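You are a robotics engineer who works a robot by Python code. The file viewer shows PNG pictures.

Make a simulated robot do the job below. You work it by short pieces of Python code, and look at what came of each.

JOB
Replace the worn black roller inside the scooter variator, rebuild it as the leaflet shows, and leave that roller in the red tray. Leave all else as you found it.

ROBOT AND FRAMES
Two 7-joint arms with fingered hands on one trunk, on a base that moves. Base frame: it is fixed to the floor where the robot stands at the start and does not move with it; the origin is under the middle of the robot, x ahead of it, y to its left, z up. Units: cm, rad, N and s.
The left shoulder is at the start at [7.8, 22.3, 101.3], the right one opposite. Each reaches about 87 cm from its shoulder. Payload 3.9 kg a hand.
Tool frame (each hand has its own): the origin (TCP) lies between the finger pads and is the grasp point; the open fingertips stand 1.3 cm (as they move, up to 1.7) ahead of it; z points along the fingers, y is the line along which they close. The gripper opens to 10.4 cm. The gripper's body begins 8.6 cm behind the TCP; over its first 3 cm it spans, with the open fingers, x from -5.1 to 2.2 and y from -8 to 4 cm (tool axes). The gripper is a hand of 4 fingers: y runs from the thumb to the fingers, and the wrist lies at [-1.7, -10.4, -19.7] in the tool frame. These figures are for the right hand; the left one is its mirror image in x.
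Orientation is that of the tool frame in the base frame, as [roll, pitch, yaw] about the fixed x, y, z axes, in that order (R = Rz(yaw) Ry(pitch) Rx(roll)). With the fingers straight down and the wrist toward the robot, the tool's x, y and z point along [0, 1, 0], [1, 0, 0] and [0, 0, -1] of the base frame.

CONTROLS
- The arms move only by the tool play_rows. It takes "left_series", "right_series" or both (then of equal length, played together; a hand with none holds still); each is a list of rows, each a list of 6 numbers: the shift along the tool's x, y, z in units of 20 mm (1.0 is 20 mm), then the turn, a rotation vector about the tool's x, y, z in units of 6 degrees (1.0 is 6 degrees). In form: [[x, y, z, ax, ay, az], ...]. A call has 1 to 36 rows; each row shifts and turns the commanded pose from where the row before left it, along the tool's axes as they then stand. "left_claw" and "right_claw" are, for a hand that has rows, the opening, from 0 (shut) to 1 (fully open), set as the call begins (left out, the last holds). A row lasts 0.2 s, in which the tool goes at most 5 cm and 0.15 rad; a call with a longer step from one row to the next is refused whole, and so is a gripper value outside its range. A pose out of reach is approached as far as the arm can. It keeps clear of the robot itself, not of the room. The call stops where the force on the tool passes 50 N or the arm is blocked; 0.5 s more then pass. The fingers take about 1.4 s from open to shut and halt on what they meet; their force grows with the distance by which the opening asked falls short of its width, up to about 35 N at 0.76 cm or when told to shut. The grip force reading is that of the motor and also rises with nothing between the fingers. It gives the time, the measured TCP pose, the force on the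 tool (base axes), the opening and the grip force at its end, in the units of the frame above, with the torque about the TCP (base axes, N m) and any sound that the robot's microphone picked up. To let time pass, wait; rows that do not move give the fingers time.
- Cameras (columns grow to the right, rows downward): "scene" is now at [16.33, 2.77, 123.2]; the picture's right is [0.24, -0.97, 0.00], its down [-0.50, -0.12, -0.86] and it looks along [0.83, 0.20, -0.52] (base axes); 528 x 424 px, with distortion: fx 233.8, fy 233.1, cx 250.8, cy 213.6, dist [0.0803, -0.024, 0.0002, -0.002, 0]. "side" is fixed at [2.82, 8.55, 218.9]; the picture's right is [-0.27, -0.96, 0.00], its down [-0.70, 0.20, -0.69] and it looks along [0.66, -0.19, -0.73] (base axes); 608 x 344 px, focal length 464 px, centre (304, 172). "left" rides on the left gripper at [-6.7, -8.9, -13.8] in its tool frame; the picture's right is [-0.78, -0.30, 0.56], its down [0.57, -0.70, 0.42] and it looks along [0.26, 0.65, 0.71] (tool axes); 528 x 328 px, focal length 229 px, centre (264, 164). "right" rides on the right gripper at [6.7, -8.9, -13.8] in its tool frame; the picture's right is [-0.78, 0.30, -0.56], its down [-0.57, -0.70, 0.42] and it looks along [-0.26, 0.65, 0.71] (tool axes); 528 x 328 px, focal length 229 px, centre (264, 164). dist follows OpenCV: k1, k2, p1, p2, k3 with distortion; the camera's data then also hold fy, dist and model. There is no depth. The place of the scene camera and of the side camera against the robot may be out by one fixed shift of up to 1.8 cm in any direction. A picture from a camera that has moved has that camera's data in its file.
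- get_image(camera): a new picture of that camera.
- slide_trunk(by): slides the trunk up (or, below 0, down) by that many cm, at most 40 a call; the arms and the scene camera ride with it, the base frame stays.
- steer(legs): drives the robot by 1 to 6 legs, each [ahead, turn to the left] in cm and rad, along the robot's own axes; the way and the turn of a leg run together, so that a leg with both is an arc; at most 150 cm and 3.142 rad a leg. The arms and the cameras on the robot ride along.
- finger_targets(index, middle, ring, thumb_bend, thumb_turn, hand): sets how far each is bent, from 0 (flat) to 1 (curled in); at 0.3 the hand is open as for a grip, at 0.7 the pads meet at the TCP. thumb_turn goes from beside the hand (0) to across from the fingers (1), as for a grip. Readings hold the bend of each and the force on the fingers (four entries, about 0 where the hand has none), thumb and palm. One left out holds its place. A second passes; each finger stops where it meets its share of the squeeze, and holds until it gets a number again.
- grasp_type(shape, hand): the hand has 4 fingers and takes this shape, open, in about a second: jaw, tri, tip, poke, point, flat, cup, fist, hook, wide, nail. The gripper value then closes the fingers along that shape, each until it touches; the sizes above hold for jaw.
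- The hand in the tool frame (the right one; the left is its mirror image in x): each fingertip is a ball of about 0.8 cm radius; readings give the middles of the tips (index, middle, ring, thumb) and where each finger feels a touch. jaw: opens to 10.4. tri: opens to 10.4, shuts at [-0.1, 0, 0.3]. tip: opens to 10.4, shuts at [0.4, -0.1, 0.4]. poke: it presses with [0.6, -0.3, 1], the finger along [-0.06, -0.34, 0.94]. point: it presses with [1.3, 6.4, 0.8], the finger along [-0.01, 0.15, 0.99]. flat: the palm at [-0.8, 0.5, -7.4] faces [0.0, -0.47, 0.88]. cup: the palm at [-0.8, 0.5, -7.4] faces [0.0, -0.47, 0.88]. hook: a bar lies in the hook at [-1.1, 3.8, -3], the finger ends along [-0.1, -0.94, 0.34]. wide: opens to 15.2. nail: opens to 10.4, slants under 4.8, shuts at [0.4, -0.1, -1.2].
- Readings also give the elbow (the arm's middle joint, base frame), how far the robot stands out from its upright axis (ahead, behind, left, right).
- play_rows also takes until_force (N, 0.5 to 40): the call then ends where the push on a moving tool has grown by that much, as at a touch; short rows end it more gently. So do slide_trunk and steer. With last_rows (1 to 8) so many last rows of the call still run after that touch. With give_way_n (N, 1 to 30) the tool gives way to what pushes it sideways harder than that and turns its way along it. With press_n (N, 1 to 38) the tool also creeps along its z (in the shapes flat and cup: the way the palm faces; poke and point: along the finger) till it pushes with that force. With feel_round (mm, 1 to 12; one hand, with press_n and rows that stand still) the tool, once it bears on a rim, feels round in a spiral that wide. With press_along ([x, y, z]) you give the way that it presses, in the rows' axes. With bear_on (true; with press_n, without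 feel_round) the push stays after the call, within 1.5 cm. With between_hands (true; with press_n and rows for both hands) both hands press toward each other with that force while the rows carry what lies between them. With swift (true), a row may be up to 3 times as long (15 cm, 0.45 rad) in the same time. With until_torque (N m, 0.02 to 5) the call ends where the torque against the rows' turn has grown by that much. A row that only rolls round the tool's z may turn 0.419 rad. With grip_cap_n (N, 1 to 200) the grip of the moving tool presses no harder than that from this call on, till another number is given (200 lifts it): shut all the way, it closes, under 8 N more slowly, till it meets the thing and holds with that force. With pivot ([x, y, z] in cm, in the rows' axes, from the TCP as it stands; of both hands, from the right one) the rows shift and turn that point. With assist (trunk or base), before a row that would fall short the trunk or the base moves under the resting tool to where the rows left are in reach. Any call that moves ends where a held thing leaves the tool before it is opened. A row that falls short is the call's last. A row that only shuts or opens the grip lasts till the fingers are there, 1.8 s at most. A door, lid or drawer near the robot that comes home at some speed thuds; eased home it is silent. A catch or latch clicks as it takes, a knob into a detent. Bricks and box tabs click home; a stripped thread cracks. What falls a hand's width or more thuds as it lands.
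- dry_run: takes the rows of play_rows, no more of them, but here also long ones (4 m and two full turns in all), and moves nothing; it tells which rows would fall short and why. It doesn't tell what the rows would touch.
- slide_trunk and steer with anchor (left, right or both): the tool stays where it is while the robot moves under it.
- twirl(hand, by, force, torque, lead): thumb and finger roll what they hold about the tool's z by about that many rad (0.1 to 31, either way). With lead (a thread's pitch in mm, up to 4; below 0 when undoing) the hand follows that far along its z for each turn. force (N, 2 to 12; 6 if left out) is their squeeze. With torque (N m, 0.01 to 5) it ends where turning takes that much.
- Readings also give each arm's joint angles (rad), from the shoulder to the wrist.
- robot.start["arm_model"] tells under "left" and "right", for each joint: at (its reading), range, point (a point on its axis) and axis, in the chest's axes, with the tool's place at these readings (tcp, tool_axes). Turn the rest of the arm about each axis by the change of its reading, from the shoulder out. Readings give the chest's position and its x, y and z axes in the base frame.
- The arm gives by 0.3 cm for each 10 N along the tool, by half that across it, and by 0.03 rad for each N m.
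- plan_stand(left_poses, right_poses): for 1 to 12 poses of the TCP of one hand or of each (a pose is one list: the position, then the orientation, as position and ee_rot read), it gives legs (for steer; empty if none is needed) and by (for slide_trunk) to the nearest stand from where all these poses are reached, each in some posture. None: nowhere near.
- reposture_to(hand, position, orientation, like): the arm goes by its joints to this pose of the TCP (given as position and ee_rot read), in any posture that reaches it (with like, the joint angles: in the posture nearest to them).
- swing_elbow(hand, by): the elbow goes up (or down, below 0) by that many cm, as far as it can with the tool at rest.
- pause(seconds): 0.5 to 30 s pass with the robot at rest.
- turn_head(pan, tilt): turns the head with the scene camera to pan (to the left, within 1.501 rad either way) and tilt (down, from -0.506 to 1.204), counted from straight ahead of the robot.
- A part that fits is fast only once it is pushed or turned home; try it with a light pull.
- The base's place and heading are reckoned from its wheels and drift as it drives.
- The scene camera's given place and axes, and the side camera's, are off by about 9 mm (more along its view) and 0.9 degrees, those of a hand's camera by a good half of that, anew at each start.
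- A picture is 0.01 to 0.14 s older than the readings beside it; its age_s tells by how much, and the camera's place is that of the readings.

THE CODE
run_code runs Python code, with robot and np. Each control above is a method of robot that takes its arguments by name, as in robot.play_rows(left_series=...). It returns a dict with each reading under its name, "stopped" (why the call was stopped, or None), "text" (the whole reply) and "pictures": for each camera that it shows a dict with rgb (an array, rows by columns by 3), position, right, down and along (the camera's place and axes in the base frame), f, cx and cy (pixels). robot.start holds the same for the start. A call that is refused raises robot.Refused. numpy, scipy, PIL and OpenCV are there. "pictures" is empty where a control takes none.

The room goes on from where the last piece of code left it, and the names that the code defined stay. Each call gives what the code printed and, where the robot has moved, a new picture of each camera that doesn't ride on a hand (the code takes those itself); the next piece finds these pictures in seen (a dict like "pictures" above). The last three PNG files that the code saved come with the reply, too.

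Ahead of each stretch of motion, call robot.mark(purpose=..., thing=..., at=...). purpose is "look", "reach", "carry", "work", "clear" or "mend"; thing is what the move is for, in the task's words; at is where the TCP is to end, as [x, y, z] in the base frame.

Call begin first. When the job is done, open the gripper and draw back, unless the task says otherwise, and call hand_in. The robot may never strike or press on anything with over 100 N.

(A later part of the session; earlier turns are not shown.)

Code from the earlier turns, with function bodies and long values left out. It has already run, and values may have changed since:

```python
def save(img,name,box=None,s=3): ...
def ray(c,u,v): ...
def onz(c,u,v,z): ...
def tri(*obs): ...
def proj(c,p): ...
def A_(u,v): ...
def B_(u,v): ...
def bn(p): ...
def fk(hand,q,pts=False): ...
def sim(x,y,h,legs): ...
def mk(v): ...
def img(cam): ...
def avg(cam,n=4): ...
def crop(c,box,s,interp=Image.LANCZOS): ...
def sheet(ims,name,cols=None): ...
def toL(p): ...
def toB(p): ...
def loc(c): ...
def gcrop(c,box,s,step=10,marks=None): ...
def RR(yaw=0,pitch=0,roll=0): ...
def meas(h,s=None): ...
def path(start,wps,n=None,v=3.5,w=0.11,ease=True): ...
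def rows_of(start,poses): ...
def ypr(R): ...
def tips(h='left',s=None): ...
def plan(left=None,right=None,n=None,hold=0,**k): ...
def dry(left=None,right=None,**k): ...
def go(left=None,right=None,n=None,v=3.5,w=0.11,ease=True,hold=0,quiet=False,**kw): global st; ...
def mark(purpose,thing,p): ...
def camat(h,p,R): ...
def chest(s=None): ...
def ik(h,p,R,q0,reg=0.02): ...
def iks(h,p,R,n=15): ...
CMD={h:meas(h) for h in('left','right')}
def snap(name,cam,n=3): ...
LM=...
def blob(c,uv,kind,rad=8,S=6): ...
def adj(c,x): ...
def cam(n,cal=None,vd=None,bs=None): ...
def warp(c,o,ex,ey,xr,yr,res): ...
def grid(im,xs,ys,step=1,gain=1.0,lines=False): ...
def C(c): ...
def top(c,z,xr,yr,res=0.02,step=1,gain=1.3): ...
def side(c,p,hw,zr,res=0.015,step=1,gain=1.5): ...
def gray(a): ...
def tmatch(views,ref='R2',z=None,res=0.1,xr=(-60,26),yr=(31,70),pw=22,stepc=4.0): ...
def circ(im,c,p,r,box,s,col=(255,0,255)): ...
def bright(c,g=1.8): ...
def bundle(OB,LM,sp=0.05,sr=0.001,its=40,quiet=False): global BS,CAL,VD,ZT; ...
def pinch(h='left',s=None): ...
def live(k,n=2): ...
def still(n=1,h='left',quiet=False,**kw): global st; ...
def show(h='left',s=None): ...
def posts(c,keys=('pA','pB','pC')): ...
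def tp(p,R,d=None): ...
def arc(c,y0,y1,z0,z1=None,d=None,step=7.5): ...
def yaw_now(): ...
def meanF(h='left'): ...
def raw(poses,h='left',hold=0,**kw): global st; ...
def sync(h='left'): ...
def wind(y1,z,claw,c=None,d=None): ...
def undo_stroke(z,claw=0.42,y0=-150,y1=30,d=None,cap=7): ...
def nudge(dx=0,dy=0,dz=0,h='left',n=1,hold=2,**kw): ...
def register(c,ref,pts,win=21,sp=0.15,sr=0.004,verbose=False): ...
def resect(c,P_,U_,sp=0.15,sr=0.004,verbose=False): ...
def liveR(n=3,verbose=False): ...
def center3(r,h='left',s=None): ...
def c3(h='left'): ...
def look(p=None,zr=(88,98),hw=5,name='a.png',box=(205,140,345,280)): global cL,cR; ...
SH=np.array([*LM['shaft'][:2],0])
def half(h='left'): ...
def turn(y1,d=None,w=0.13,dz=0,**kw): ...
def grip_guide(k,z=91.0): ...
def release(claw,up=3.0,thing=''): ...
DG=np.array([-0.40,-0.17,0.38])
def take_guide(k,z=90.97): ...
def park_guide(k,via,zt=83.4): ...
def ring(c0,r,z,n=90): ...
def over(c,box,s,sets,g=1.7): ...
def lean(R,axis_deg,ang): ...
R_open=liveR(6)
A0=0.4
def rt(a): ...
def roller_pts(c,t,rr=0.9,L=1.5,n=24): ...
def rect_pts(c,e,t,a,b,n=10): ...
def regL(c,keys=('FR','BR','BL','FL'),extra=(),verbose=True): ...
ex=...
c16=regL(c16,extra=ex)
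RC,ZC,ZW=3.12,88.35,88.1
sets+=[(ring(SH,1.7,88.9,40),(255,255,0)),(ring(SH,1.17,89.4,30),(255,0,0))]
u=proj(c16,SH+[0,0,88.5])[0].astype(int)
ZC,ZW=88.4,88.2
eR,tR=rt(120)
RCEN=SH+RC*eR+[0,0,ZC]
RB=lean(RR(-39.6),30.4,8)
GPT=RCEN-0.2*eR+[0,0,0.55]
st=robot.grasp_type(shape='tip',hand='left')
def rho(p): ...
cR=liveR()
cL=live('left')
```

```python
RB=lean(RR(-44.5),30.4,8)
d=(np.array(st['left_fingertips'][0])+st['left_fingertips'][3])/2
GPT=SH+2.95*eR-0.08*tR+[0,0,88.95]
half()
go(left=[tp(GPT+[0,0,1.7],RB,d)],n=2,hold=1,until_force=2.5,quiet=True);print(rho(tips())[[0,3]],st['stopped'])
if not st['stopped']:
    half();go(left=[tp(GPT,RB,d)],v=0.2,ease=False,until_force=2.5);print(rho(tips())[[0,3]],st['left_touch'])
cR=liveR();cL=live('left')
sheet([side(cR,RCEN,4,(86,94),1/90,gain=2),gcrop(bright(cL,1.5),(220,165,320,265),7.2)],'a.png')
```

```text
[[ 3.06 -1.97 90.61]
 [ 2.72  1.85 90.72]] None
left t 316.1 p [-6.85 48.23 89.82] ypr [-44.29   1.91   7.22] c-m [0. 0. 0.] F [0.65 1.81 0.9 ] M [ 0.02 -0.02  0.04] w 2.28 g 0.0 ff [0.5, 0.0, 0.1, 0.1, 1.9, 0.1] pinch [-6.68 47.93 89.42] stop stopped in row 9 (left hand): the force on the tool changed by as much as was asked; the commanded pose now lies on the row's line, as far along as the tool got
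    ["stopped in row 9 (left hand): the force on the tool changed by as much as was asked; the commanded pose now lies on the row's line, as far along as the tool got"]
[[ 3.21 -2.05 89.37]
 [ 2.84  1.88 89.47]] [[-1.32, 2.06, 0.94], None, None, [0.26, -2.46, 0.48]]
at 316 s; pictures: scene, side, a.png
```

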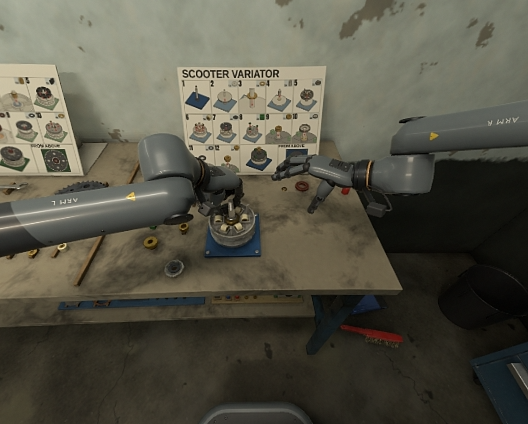

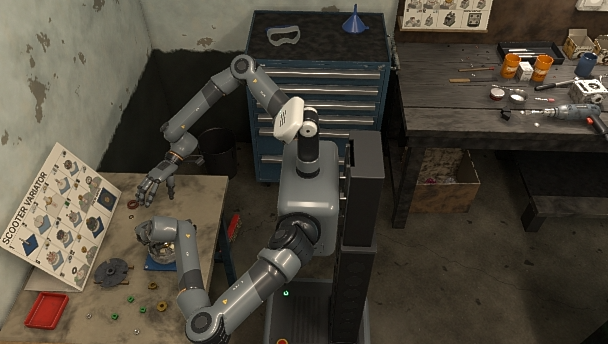

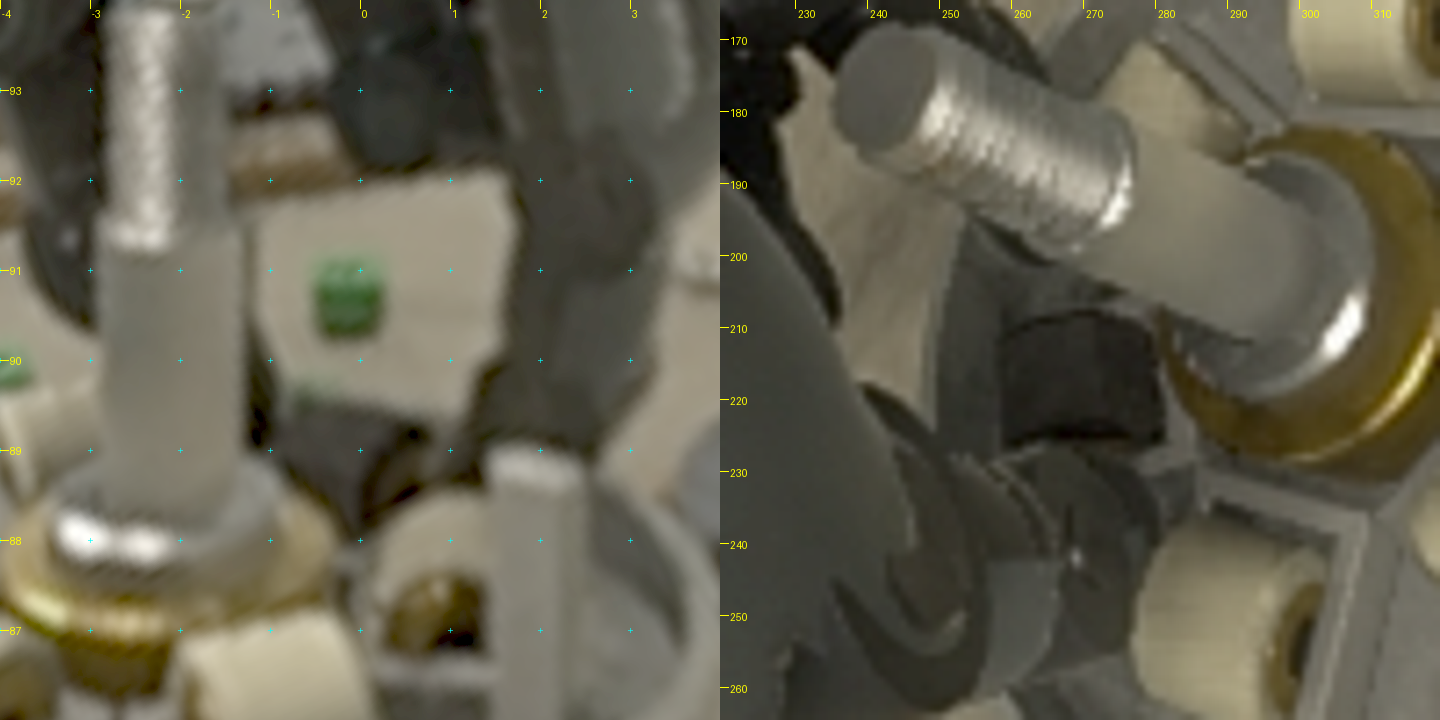

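```python
p,R=meas('left');print([rho(p+R@np.array(t)) for t in st['left_touch'] if t is not None])
still(2,left_claw=0.16);print(rho(tips())[[0,3]],st['left_fingertips'],st['left_touch'])
```

```text
[array([[ 2.77, -2.43, 88.79]]), array([[ 3.03,  2.35, 89.29]])]
left t 317.4 p [-6.81 48.22 89.75] ypr [-44.38   2.14   7.28] c-m [-0.03  0.01  0.07] F [0.44 0.89 1.8 ] M [-0.02  0.03 -0.01] w 1.56 g 2.0 ff [2.4, 0.0, 0.0, 0.0, 2.3, 0.0] pinch [-6.61 47.91 89.45] stop None
[[ 2.92 -1.49 89.4 ]
 [ 3.02  1.22 89.49]] [[-0.81, 1.2, 0.29], [1.15, -0.32, -5.47], [2.95, -0.53, -6.17], [0.02, -1.38, 0.21]] [[-0.47, 0.7, 0.45], None, None, [-0.16, -0.69, 0.28]]
at 317 s; pictures: scene, side
```

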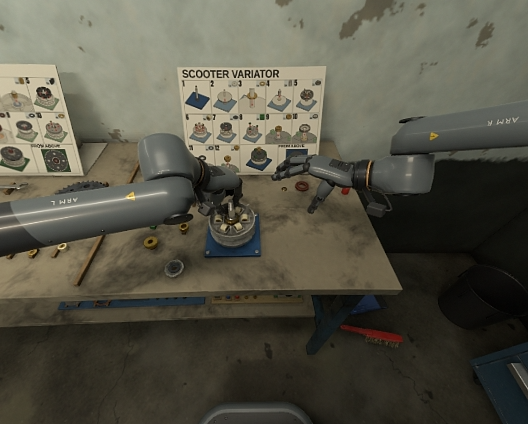

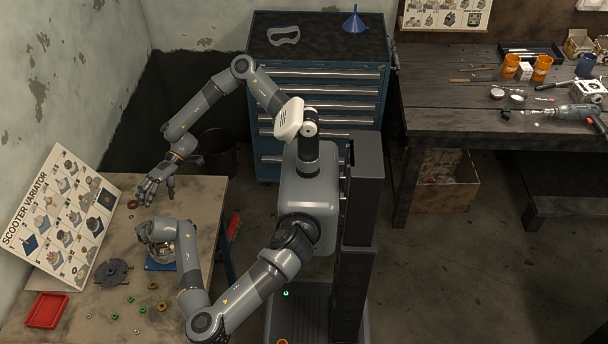

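```python
nudge(-0.06,-0.03,-0.6,n=4,hold=1,until_force=5);print(rho(tips())[[0,3]],st['left_touch'])
p,R=meas('left');print([rho(p+R@np.array(t)) for t in st['left_touch'] if t is not None])
cR=liveR();cL=live('left')
sheet([side(cR,RCEN,4,(86,94),1/90,gain=2),gcrop(bright(cL,1.5),(220,165,320,265),7.2)],'a.png')
```

```text
left t 318.9 p [-6.92 48.1  89.37] ypr [-44.25   2.02   7.34] c-m [ 0.01  0.1  -0.15] F [-0.59 -0.73  2.8 ] M [-0.02  0.   -0.04] w 1.59 g 0.5 ff [1.4, 0.0, 0.0, 0.0, 3.3, 0.0] pinch [-6.68 47.86 89.1 ] stop None
[[ 2.94 -1.47 89.08]
 [ 2.97  1.37 89.12]] [[-0.69, 0.92, 0.81], None, None, [-0.16, -1.19, 0.54]]
[array([[ 2.98, -1.03, 88.51]]), array([[ 2.89,  1.14, 88.77]])]
at 319 s; pictures: scene, side, a.png
```

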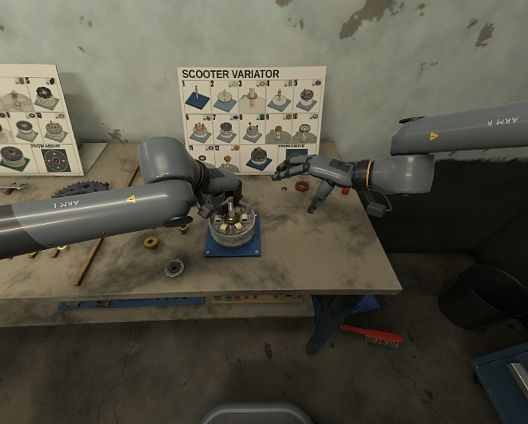

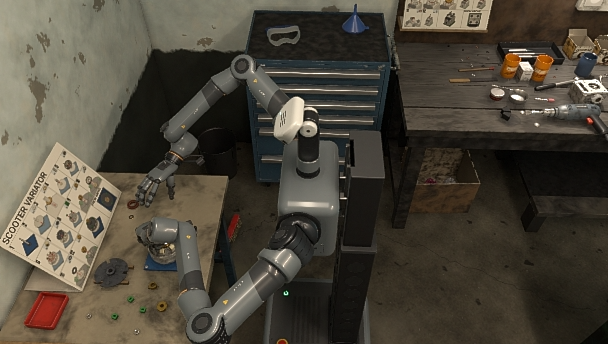

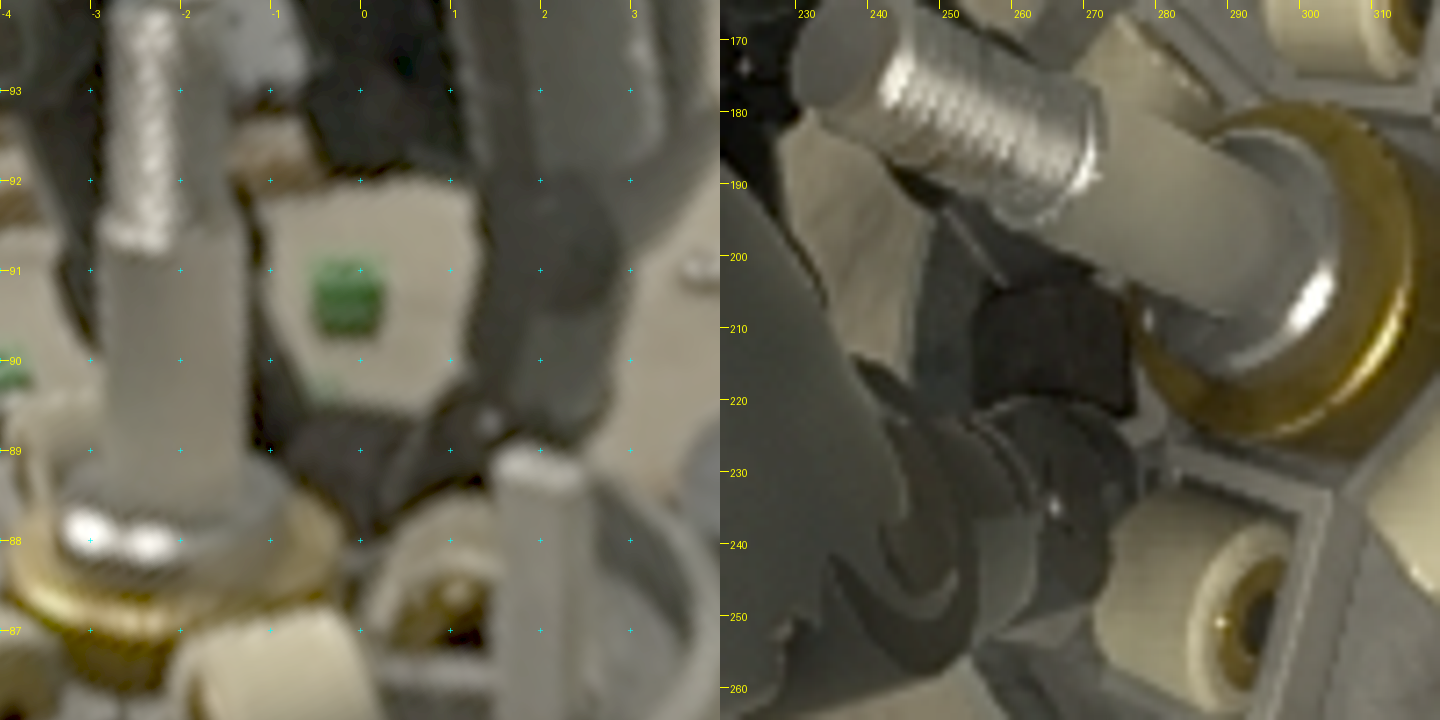

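```python
nudge(0,0,0.1,hold=3,left_claw=0.0,grip_cap_n=5);print(rho(tips())[[0,3]],st['left_touch'],st['left_fingertips'])
RO0=dict(p=meas('left'),cL=live('left'),cR=liveR())
mark('carry','worn black roller',[-27,77,84])
nudge(0,0,2.6,n=8,hold=0,until_force=4);print(rho(tips())[[0,3]],st['left_touch'],st['left_fingertips'])
cR=liveR();cL=live('left');RO1=dict(p=meas('left'),cL=cL,cR=cR)
sheet([side(cR,RCEN,4,(86,94),1/90,gain=2),gcrop(bright(cL,1.5),(220,165,320,265),7.2)],'a.png')
sheet([top(n,84,(-38,-16),(68,88),0.04,2) for n in('L2','R2','S2','L1')],'b.png',2)
```

```text
left t 319.9 p [-6.91 48.09 89.41] ypr [-44.2    2.08   7.4 ] c-m [-0.    0.11 -0.09] F [ 0.44 -0.06  3.  ] M [-0.02  0.05 -0.02] w 1.29 g 4.4 ff [4.1, 0.1, 0.0, 0.0, 5.2, 0.0] pinch [-6.68 47.88 89.05] stop None
[[ 2.94 -1.37 88.91]
 [ 3.02  1.26 89.19]] [[-0.76, 0.83, 0.58], None, None, [-0.1, -0.84, 0.56]] [[-0.76, 1.24, 0.45], [1.07, -0.31, -5.45], [3.03, -0.6, -6.09], [0.05, -1.26, 0.18]]
left t 321.9 p [-6.94 48.16 91.83] ypr [-44.26   2.14   7.28] c-m [0.03 0.04 0.09] F [ 0.31  0.95 -0.8 ] M [ 0.03  0.02 -0.01] w 1.29 g 5.6 ff [3.1, 0.1, 0.1, 0.0, 3.1, 0.0] pinch [-6.69 47.92 91.56] stop None
[[ 2.95 -1.39 91.52]
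 [ 3.09  1.25 91.61]] [[-0.6, 0.67, 0.28], None, None, [-0.17, -0.53, 0.18]] [[-0.8, 1.25, 0.26], [1.08, -0.14, -5.49], [3.01, -0.55, -6.24], [0.05, -1.26, 0.18]]
at 322 s; pictures: scene, side, a.png, b.png
```

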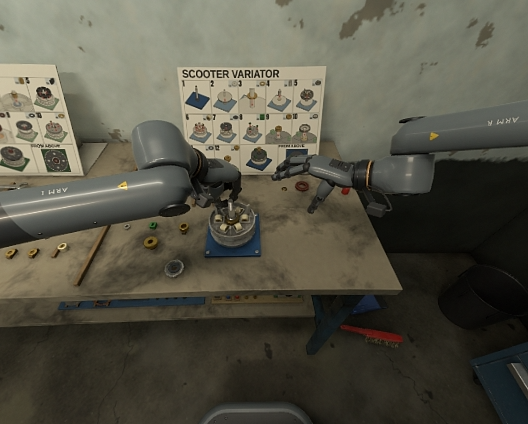

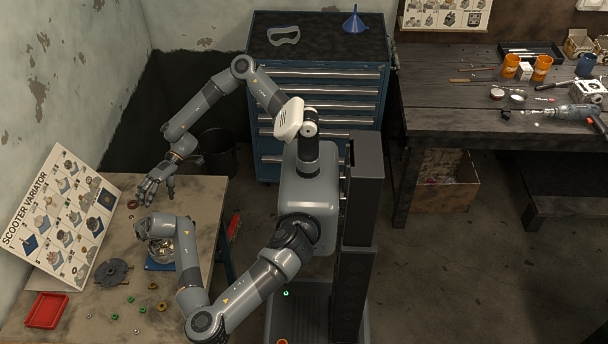

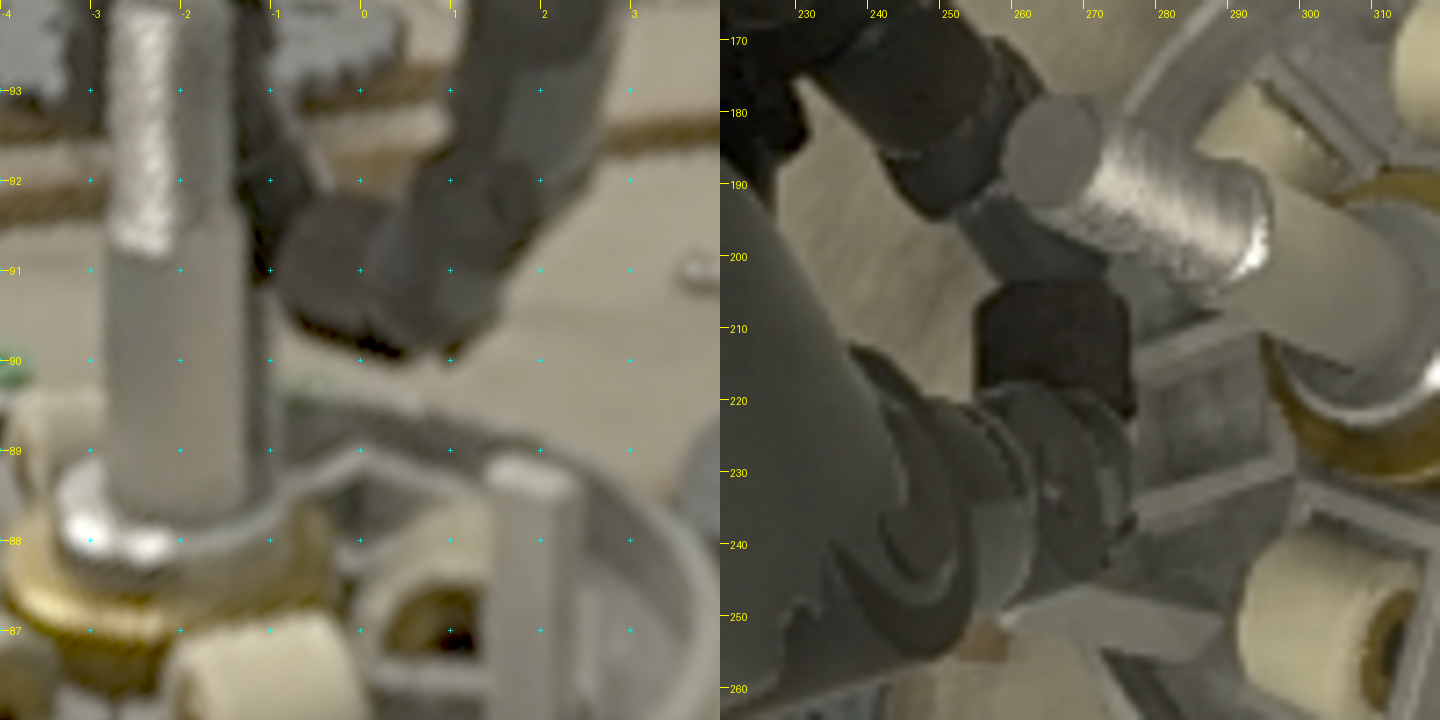

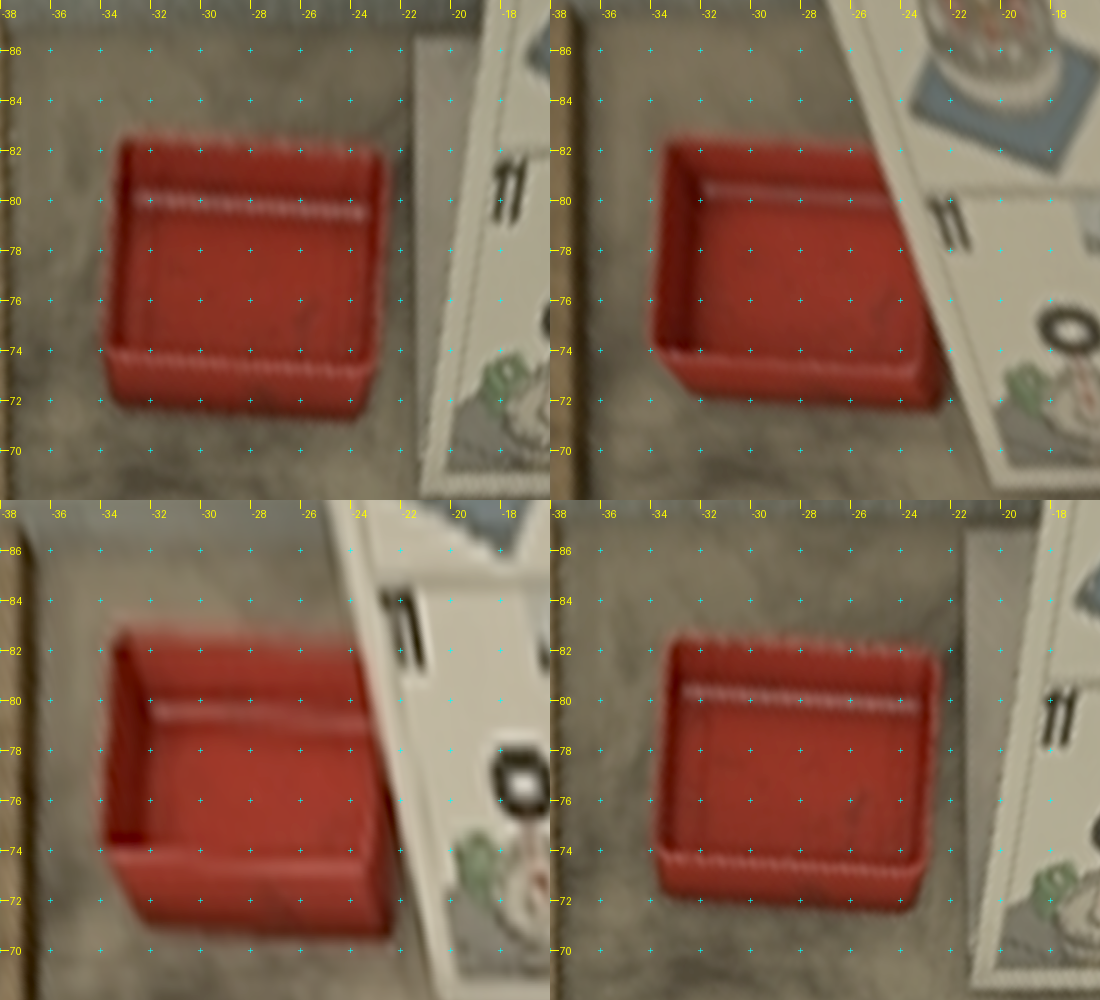

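```python
TR=np.array([-28.7,77.2,83.7]);q0=np.array(st['left_joint angles']);print(chest()[0])
for yaw,pit,ln in[(0,20,0),(0,25,0),(-20,20,10),(-30,15,20),(-45,10,30),(-45,20,20),(-30,22,15),(-75,0,35)]:
    R=lean(RR(yaw,pit),90+yaw-15,0)
    R=RR(yaw,pit,ln);p=tp(TR,R,DG)[0];q,e,m,el=ik('left',p,R,q0)
    print(yaw,pit,ln,q,round(e,2),'cam',p+R@[-6.7,-8.9,-13.8],'thumbIP',p+R@[0,-2.6,-1.8],p+R@[0,-3.5,-4.5],'idx',p+R@[-1,3.8,-3])
```

```text
[  0.17  -6.89 112.95]
0 20 0 [ 0.98  0.66 -0.93  0.87  0.61 -0.49  0.7 ] 0.0 cam [-22.4   64.15  94.04] thumbIP [-29.1   74.17  84.92] [-29.1   72.4   87.15] idx [-28.1   79.77  88.23]
0 25 0 [ 0.9   0.65 -0.84  0.9   0.4  -0.43  0.81] 0.0 cam [-22.4   63.3   92.86] thumbIP [-29.1   74.08  84.65] [-29.1   72.12  86.72] idx [-28.1   79.37  88.44]
-20 20 10 [ 1.02  0.69 -0.94  0.85  1.01 -0.42  0.05] 0.0 cam [-24.87  62.39  92.81] thumbIP [-29.75  74.35  84.95] [-29.91  72.54  87.14] idx [-26.69  79.27  88.09]
-30 15 20 [ 1.05  0.67 -0.96  0.83  1.04 -0.47 -0.17] 0.0 cam [-25.03  62.01  92.23] thumbIP [-29.84  74.49  85.18] [-29.8   72.71  87.4 ] idx [-25.68  79.    87.6 ]
-45 10 30 [ 1.05  0.66 -0.89  0.82  1.18 -0.51 -0.64] 0.0 cam [-27.03  61.13  91.18] thumbIP [-30.12  74.73  85.33] [-30.08  72.86  87.48] idx [-24.7   78.08  86.98]
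-45 20 20 [ 1.06  0.53 -0.42  0.57  1.42 -0.67 -1.15] 0.0 cam [-29.59  61.08  91.21] thumbIP [-30.58  74.8   84.92] [-31.14  72.93  87.  ] idx [-25.56  77.9   87.85]
-30 22 15 [ 0.99  0.68 -0.81  0.84  1.21 -0.42 -0.37] 0.0 cam [-26.56  61.4   91.62] thumbIP [-30.09  74.44  84.84] [-30.39  72.52  86.92] idx [-26.18  78.65  88.07]
-75 0 35 [ 1.23  0.51 -0.62  0.36  1.59 -0.87 -1.78] 1.38 cam [-33.69  62.1   91.7 ] thumbIP [-30.81  75.68  85.72] [-31.28  73.95  87.93] idx [-24.24  75.88  86.12]
at 322 s; pictures: none, as the robot has not moved
```

```python
TR=np.array([-28.8,77.8,83.7]);RT=RR(-30,15,20)
wp=[tp([-7,48.3,94.5],RB,DG),tp([-11,52,96.5],RB,DG),tp([-25,66,94],RT,DG),tp(TR+[-0.3,-0.8,6.5],RT,DG),tp(TR+[0,0,1.6],RT,DG)]
a,e=plan(left=wp+[tp(TR+[0,0,-0.8],RT,DG)],v=3);t=robot.dry_run(**a)['text'];print(t)
if t.startswith('every'):
    go(left=wp,v=3,hold=1,until_force=8) if False else go(left=wp,v=3,hold=1)
    cL=live('left');sheet([gcrop(bright(cL,1.3),(170,110,390,328),4)],'a.png');print(st['left_touch'])
```

```text
every row is in reach
left fingertips at the last pose, as now bent (base frame): [[88.5, 70.1, 83.4], [86.4, 68.0, 88.9], [84.9, 68.8, 90.1], [86.1, 69.0, 83.1]]
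left t 326.4 p [-28.95  77.96  85.93] ypr [-30.32  15.22  20.4 ] c-m [-0.05 -0.   -0.11] F [ 1.05 -0.91 -0.1 ] M [-0.02  0.    0.  ] w 1.29 g 5.3 ff [3.1, 0.0, 0.1, 0.1, 3.2, 0.0] pinch [-28.67  77.89  85.6 ] stop None
[[-0.64, 0.68, 0.36], None, None, [-0.19, -0.6, 0.17]]
at 326 s; pictures: scene, side, a.png
```

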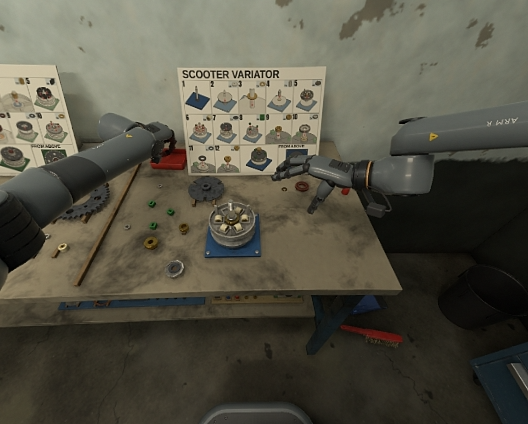

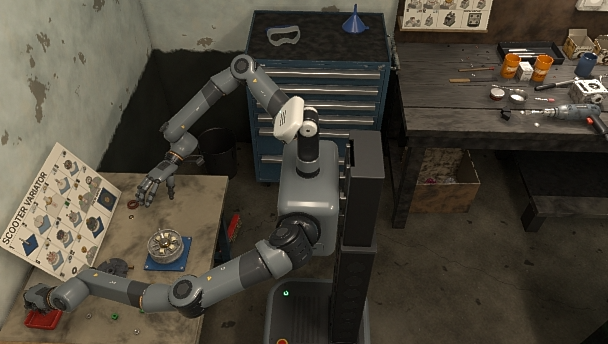

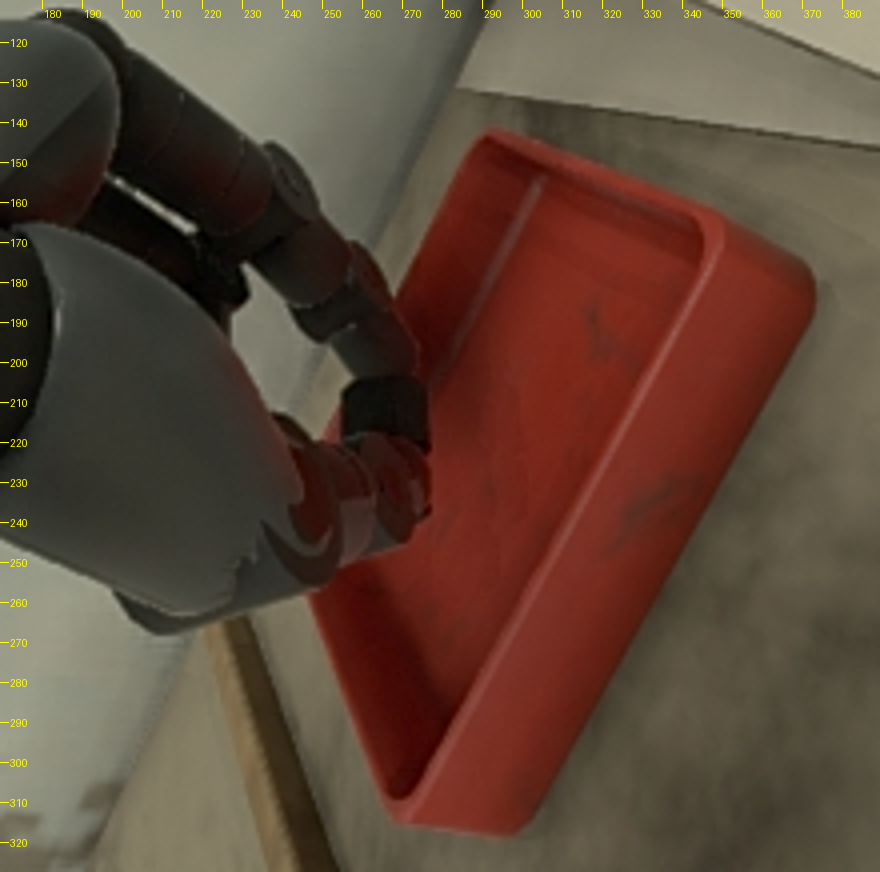

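```python
go(left=[tp(TR+[-0.1,0,0.7],RT,DG)],v=0.6,quiet=True)
go(left=[tp(TR+[-0.1,0,-0.9],RT,DG)],v=0.15,ease=False,until_force=2.5);print(st['left_touch'])
if st['stopped']:
    p,R=CMD['left'];mark('clear','worn black roller',p+[0,-2,7])
    go(left=[(p,R)],n=1,hold=1,left_claw=0.25,quiet=True)
    go(left=[(p+[0,0,3],R),(p+[-1,-3,7],R)],v=2.2)
    cL=live('left');sheet([gcrop(bright(cL,1.3),(220,110,440,328),3.5)],'a.png')
NR=onz(cam('L2'),*proj(cam('L2'),[-46,42,83.3])[0],83.3)
sheet([top(n,83.35,(-52,-37),(35,50),0.03) for n in('L2','S2','S6','L1')],'b.png',2)
```

```text
left t 329.6 p [-29.    77.92  83.96] ypr [-30.33  15.16  20.51] c-m [0. 0. 0.] F [-0.45  1.01  1.4 ] M [-0.04 -0.    0.  ] w 1.33 g 5.0 ff [3.4, 0.1, 0.1, 0.1, 4.4, 0.0] pinch [-28.67  77.89  83.58] stop stopped in row 10 (left hand): the force on the tool changed by as much as was asked; the commanded pose now lies on the row's line, as far along as the tool got
    ["stopped in row 10 (left hand): the force on the tool changed by as much as was asked; the commanded pose now lies on the row's line, as far along as the tool got"]
[[-0.51, 0.77, 0.32], None, None, [-0.2, -0.65, 0.5]]
left t 332.5 p [-29.95  74.88  90.88] ypr [-30.26  15.43  20.54] c-m [-0.04  0.04  0.08] F [0.32 0.   0.4 ] M [ 0.   -0.01 -0.01] w 2.53 g 0.1 ff [0.0, 0.1, 0.0, 0.0, 0.1, 0.0] pinch [-29.66  74.75  90.43] stop None
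at 332 s; pictures: scene, side, a.png, b.png
```

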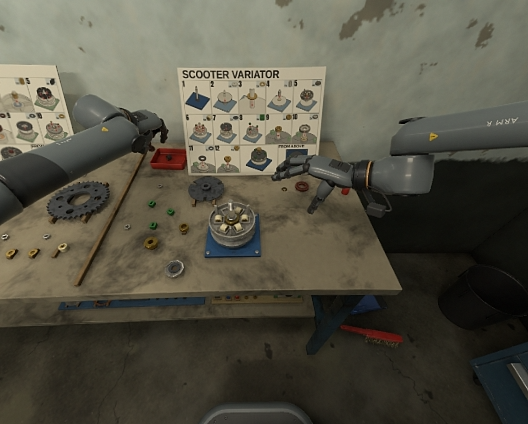

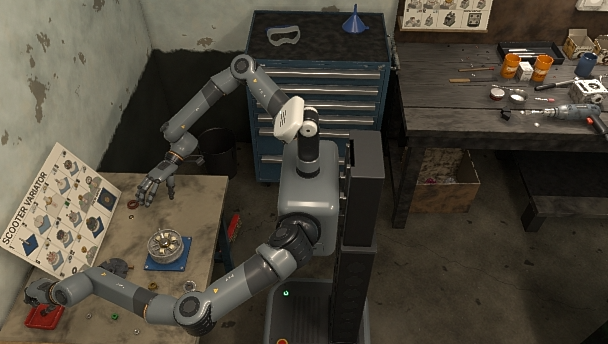

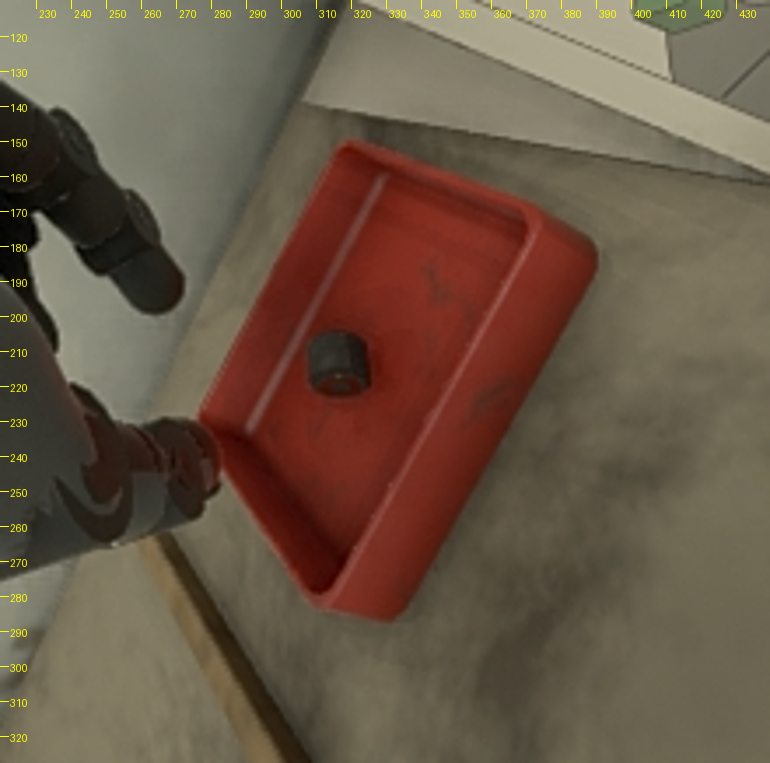

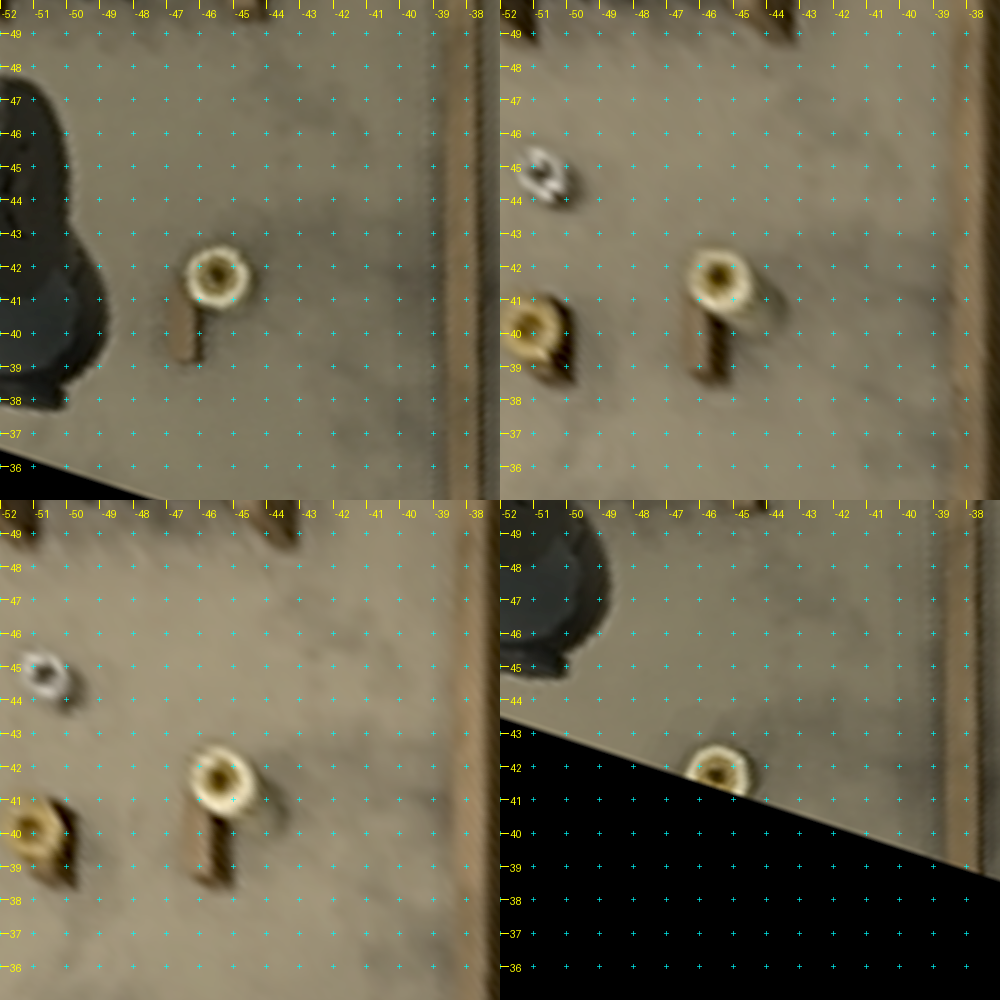

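```python
NR=np.array([-45.45,41.7,83.0]);DN2=np.array([-0.41,-0.1,0.3])
def RL(axis,ang): return lean(RR(axis-75),axis,ang)   # pinch line along 'axis' degrees, + leans to the camera side
q0=np.array(st['left_joint angles'])
def info(p,R):
    P_=tp(p,R,DN2)[0];q,e,m,el=ik('left',P_,R,q0)
    print(q,round(e,2),round(m,2),'elbow',el,'cam',P_+R@[-6.7,-8.9,-13.8],'ringPIP',P_+R@[3.5,3.0,-3.7],'wrist',P_+R@[1.7,-10.4,-19.7])
for ax in(-25,-15,105): print('pick',ax);info(NR,RL(ax,42))
LP=np.array([-31,39,83.0])
for ax in(90,75,60,45): print('place',ax);info(LP,RL(ax,-36));info(LP,RL(ax-90,8))
sheet([top('S6',82.5,(-72,-12),(27,57),0.045,5)],'a.png')
```

```text
pick -25
[ 0.35  1.67 -1.1   1.37 -0.01  1.18  0.12] 0.0 0.83 elbow [-50.88   4.98 114.41] cam [-58.29  30.43  87.89] ringPIP [-43.35  41.52  89.04] wrist [-60.81  33.58  97.44]
pick -15
[ 0.24  1.77 -1.06  1.55  0.17  0.98  0.08] 0.0 0.79 elbow [-50.84   3.36 116.84] cam [-56.14  28.37  87.89] ringPIP [-43.35  41.89  89.04] wrist [-59.17  31.04  97.44]
pick 105
[ 0.61  1.47 -1.21  2.12  0.25 -1.64  1.38] 0.0 0.37 elbow [-49.66  10.09 110.77] cam [-28.56  39.11  87.89] ringPIP [-46.66  43.43  89.04] wrist [-29.36  35.15  97.44]
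place 90
[ 0.14  1.94 -0.9   2.22  0.61 -0.02  1.83] 0.0 0.29 elbow [-49.86   2.35 121.63] cam [-32.53  32.13  99.32] ringPIP [-37.06  40.98  83.54] wrist [-42.25  28.5   99.55]
[-0.1   1.3  -0.02  2.1   1.74 -1.07 -0.98] 0.0 0.41 elbow [-50.07   1.42 105.02] cam [-37.87  28.77  95.8 ] ringPIP [-29.02  42.98  87.6 ] wrist [-41.5   35.59 102.72]
place 75
[-0.3   1.1   0.13  2.12  1.46 -0.99  0.45] 0.0 0.4 elbow [-48.08  -3.37 100.32] cam [-34.26  32.76  99.32] ringPIP [-36.34  42.48  83.54] wrist [-44.58  31.77  99.55]
[ 0.06  1.32 -0.13  1.99  1.9  -1.22 -1.26] 0.0 0.52 elbow [-50.01   4.19 105.63] cam [-40.29  30.89  95.8 ] ringPIP [-28.06  42.33  87.6 ] wrist [-42.02  38.43 102.72]
place 60
[-0.13  1.2   0.03  1.97  1.73 -1.08  0.14] 0.0 0.54 elbow [-49.16   0.45 102.28] cam [-35.76  33.81  99.32] ringPIP [-35.25  43.74  83.54] wrist [-45.99  35.53  99.55]
[ 0.25  1.35 -0.32  1.89  2.02 -1.34 -1.5 ] 0.0 0.62 elbow [-49.83   7.26 107.1 ] cam [-42.07  33.57  95.8 ] ringPIP [-27.29  41.45  87.6 ] wrist [-41.79  41.3  102.72]
place 45
[ 0.07  1.24 -0.14  1.82  1.89 -1.23 -0.13] 0.0 0.69 elbow [-49.28   4.55 103.41] cam [-36.94  35.22  99.32] ringPIP [-33.88  44.68  83.54] wrist [-46.37  39.53  99.55]
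[ 0.49  1.38 -0.57  1.81  2.11 -1.45 -1.73] 0.0 0.56 elbow [-49.33  10.46 109.17] cam [-43.1   36.62  95.8 ] ringPIP [-26.79  40.41  87.6 ] wrist [-40.83  44.01 102.72]
at 332 s; pictures: a.png
```

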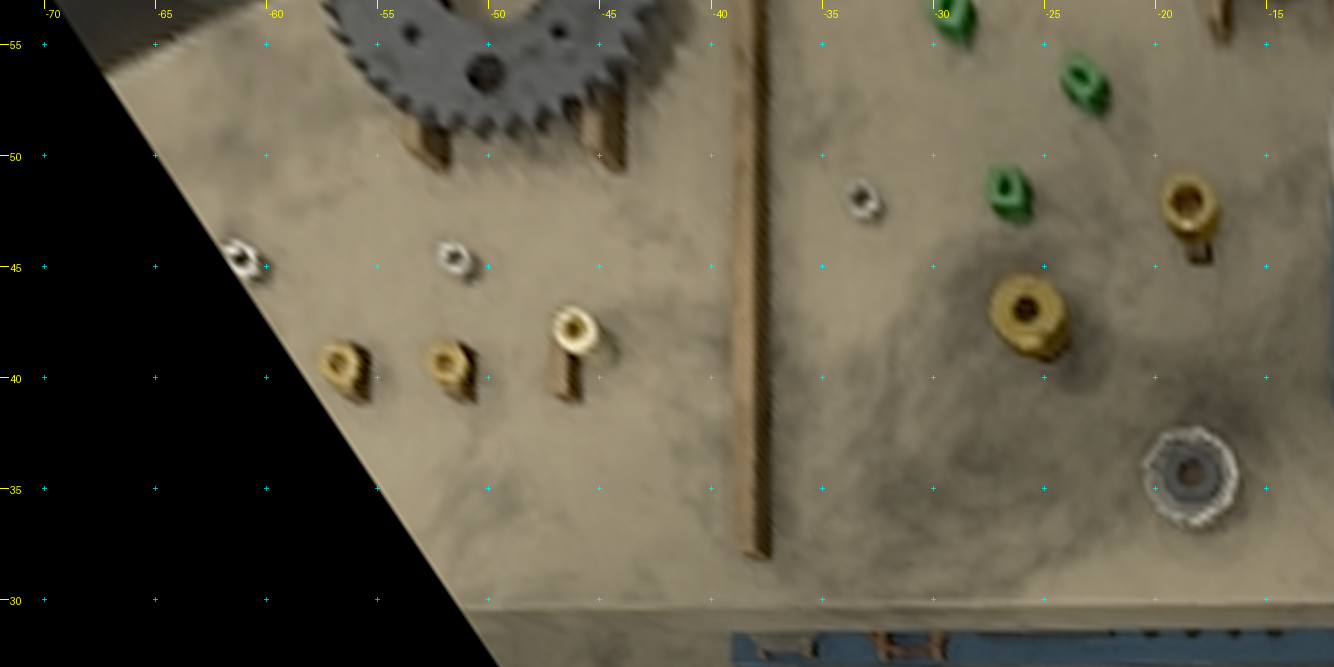

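```python
mark('reach','new cream roller',[-45.3,41.7,83.3])
RPK=RL(105,40)
wp=[tp([-37,60,95],RR(-5,8,22),DN2),tp([-44,46,93],RL(100,35),DN2),tp(NR+[0,0,7],RPK,DN2),tp(NR+[0,0,3.6],RPK,DN2)]
a,e=plan(left=wp+[tp(NR,RPK,DN2)],v=3);t=robot.dry_run(**a)['text'];print(t)
if t.startswith('every'):
    go(left=wp,v=3,hold=1);print(tips())
    cL=live('left');cR=liveR()
    sheet([gcrop(bright(cL,1.3),(220,150,360,290),5),top(cL,83.35,(-49,-42),(38,45),0.01)],'a.png')
```

```text
every row is in reach
left fingertips at the last pose, as now bent (base frame): [[59.7, 43.0, 83.0], [61.7, 40.1, 87.7], [60.8, 39.3, 89.4], [59.6, 38.7, 82.9]]
left t 336.2 p [-45.51  41.66  86.94] ypr [26.39  9.61 38.69] c-m [-0.06  0.    0.16] F [0.6  0.42 0.  ] M [-0.   -0.02 -0.01] w 2.53 g 0.1 ff [0.1, 0.1, 0.0, 0.1, 0.0, 0.0] pinch [-45.37  41.73  86.41] stop None
[[-46.02  43.8   86.43]
 [-43.25  41.62  91.08]
 [-43.83  40.59  92.86]
 [-44.72  39.66  86.38]]
at 336 s; pictures: scene, side, a.png
```

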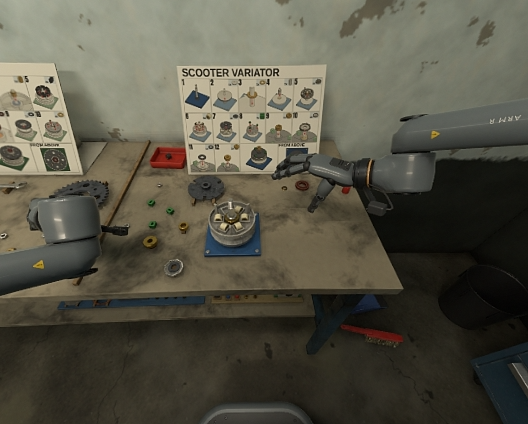

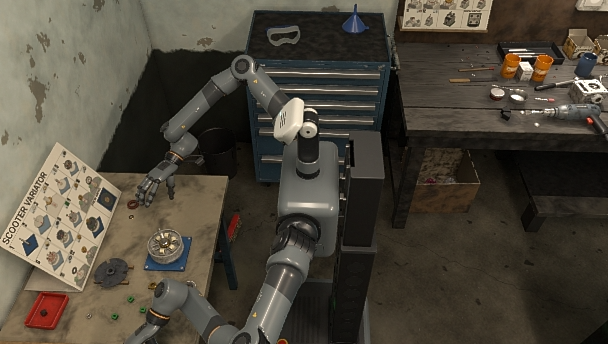

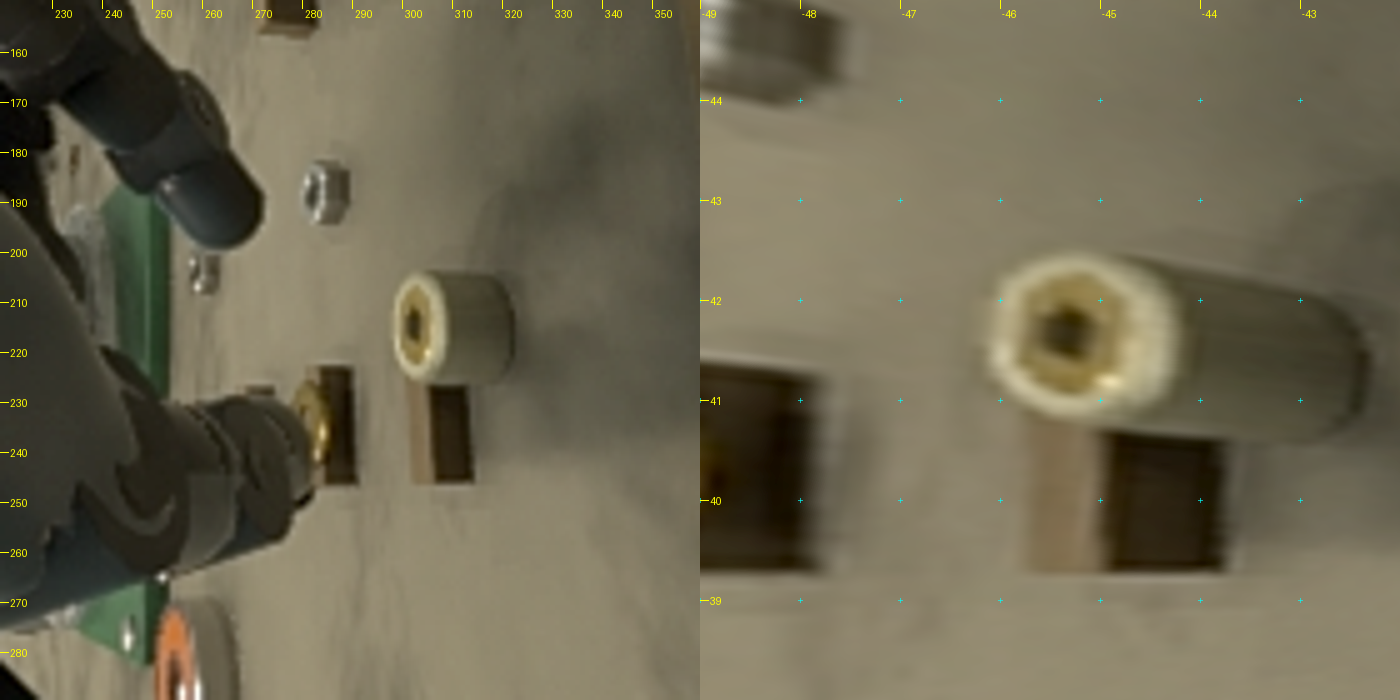

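```python
NR=np.array([-45.38,41.7,82.95]);half()
go(left=[tp(NR+[0,0,0.8],RPK,DN2)],v=0.9,quiet=True,until_force=3)
if not st['stopped']: go(left=[tp(NR,RPK,DN2)],v=0.15,ease=False,until_force=2.5)
print(tips()[[0,3]],st['left_touch'])
cL=live('left');im0=gcrop(bright(cL,1.3),(220,165,320,265),7)
if pinch()[2]<83.2:
    still(3,left_claw=0.0,grip_cap_n=5);print(tips()[[0,3]],st['left_touch'])
cL=live('left');sheet([im0,gcrop(bright(cL,1.3),(220,165,320,265),7)],'a.png')
```

```text
left t 339.7 p [-45.76  41.81  83.67] ypr [26.39  9.51 38.73] c-m [0. 0. 0.] F [-0.79  0.47  1.2 ] M [ 0.01  0.01 -0.02] w 2.57 g 0.0 ff [0.0, 0.0, 0.0, 0.1, 1.0, 0.0] pinch [-45.62  41.89  83.14] stop stopped in row 6 (left hand): the force on the tool changed by as much as was asked; the commanded pose now lies on the row's line, as far along as the tool got
    ["stopped in row 6 (left hand): the force on the tool changed by as much as was asked; the commanded pose now lies on the row's line, as far along as the tool got"]
[[-46.27  43.95  83.16]
 [-44.97  39.82  83.12]] [None, None, None, [-0.4, -2.45, 1.29]]
left t 341.3 p [-45.76  41.83  83.65] ypr [26.39  9.61 38.69] c-m [ 0.01 -0.02  0.02] F [-0.92 -0.1   0.6 ] M [ 0.01 -0.02 -0.01] w 1.07 g 4.7 ff [5.4, 0.0, 0.1, 0.0, 5.2, 0.0] pinch [-45.68  41.74  83.07] stop None
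[[-46.06  43.13  82.97]
 [-45.3   40.35  83.18]] [[-0.76, 0.7, 0.43], None, None, [0.04, -1.02, 0.35]]
at 341 s; pictures: scene, side, a.png
```

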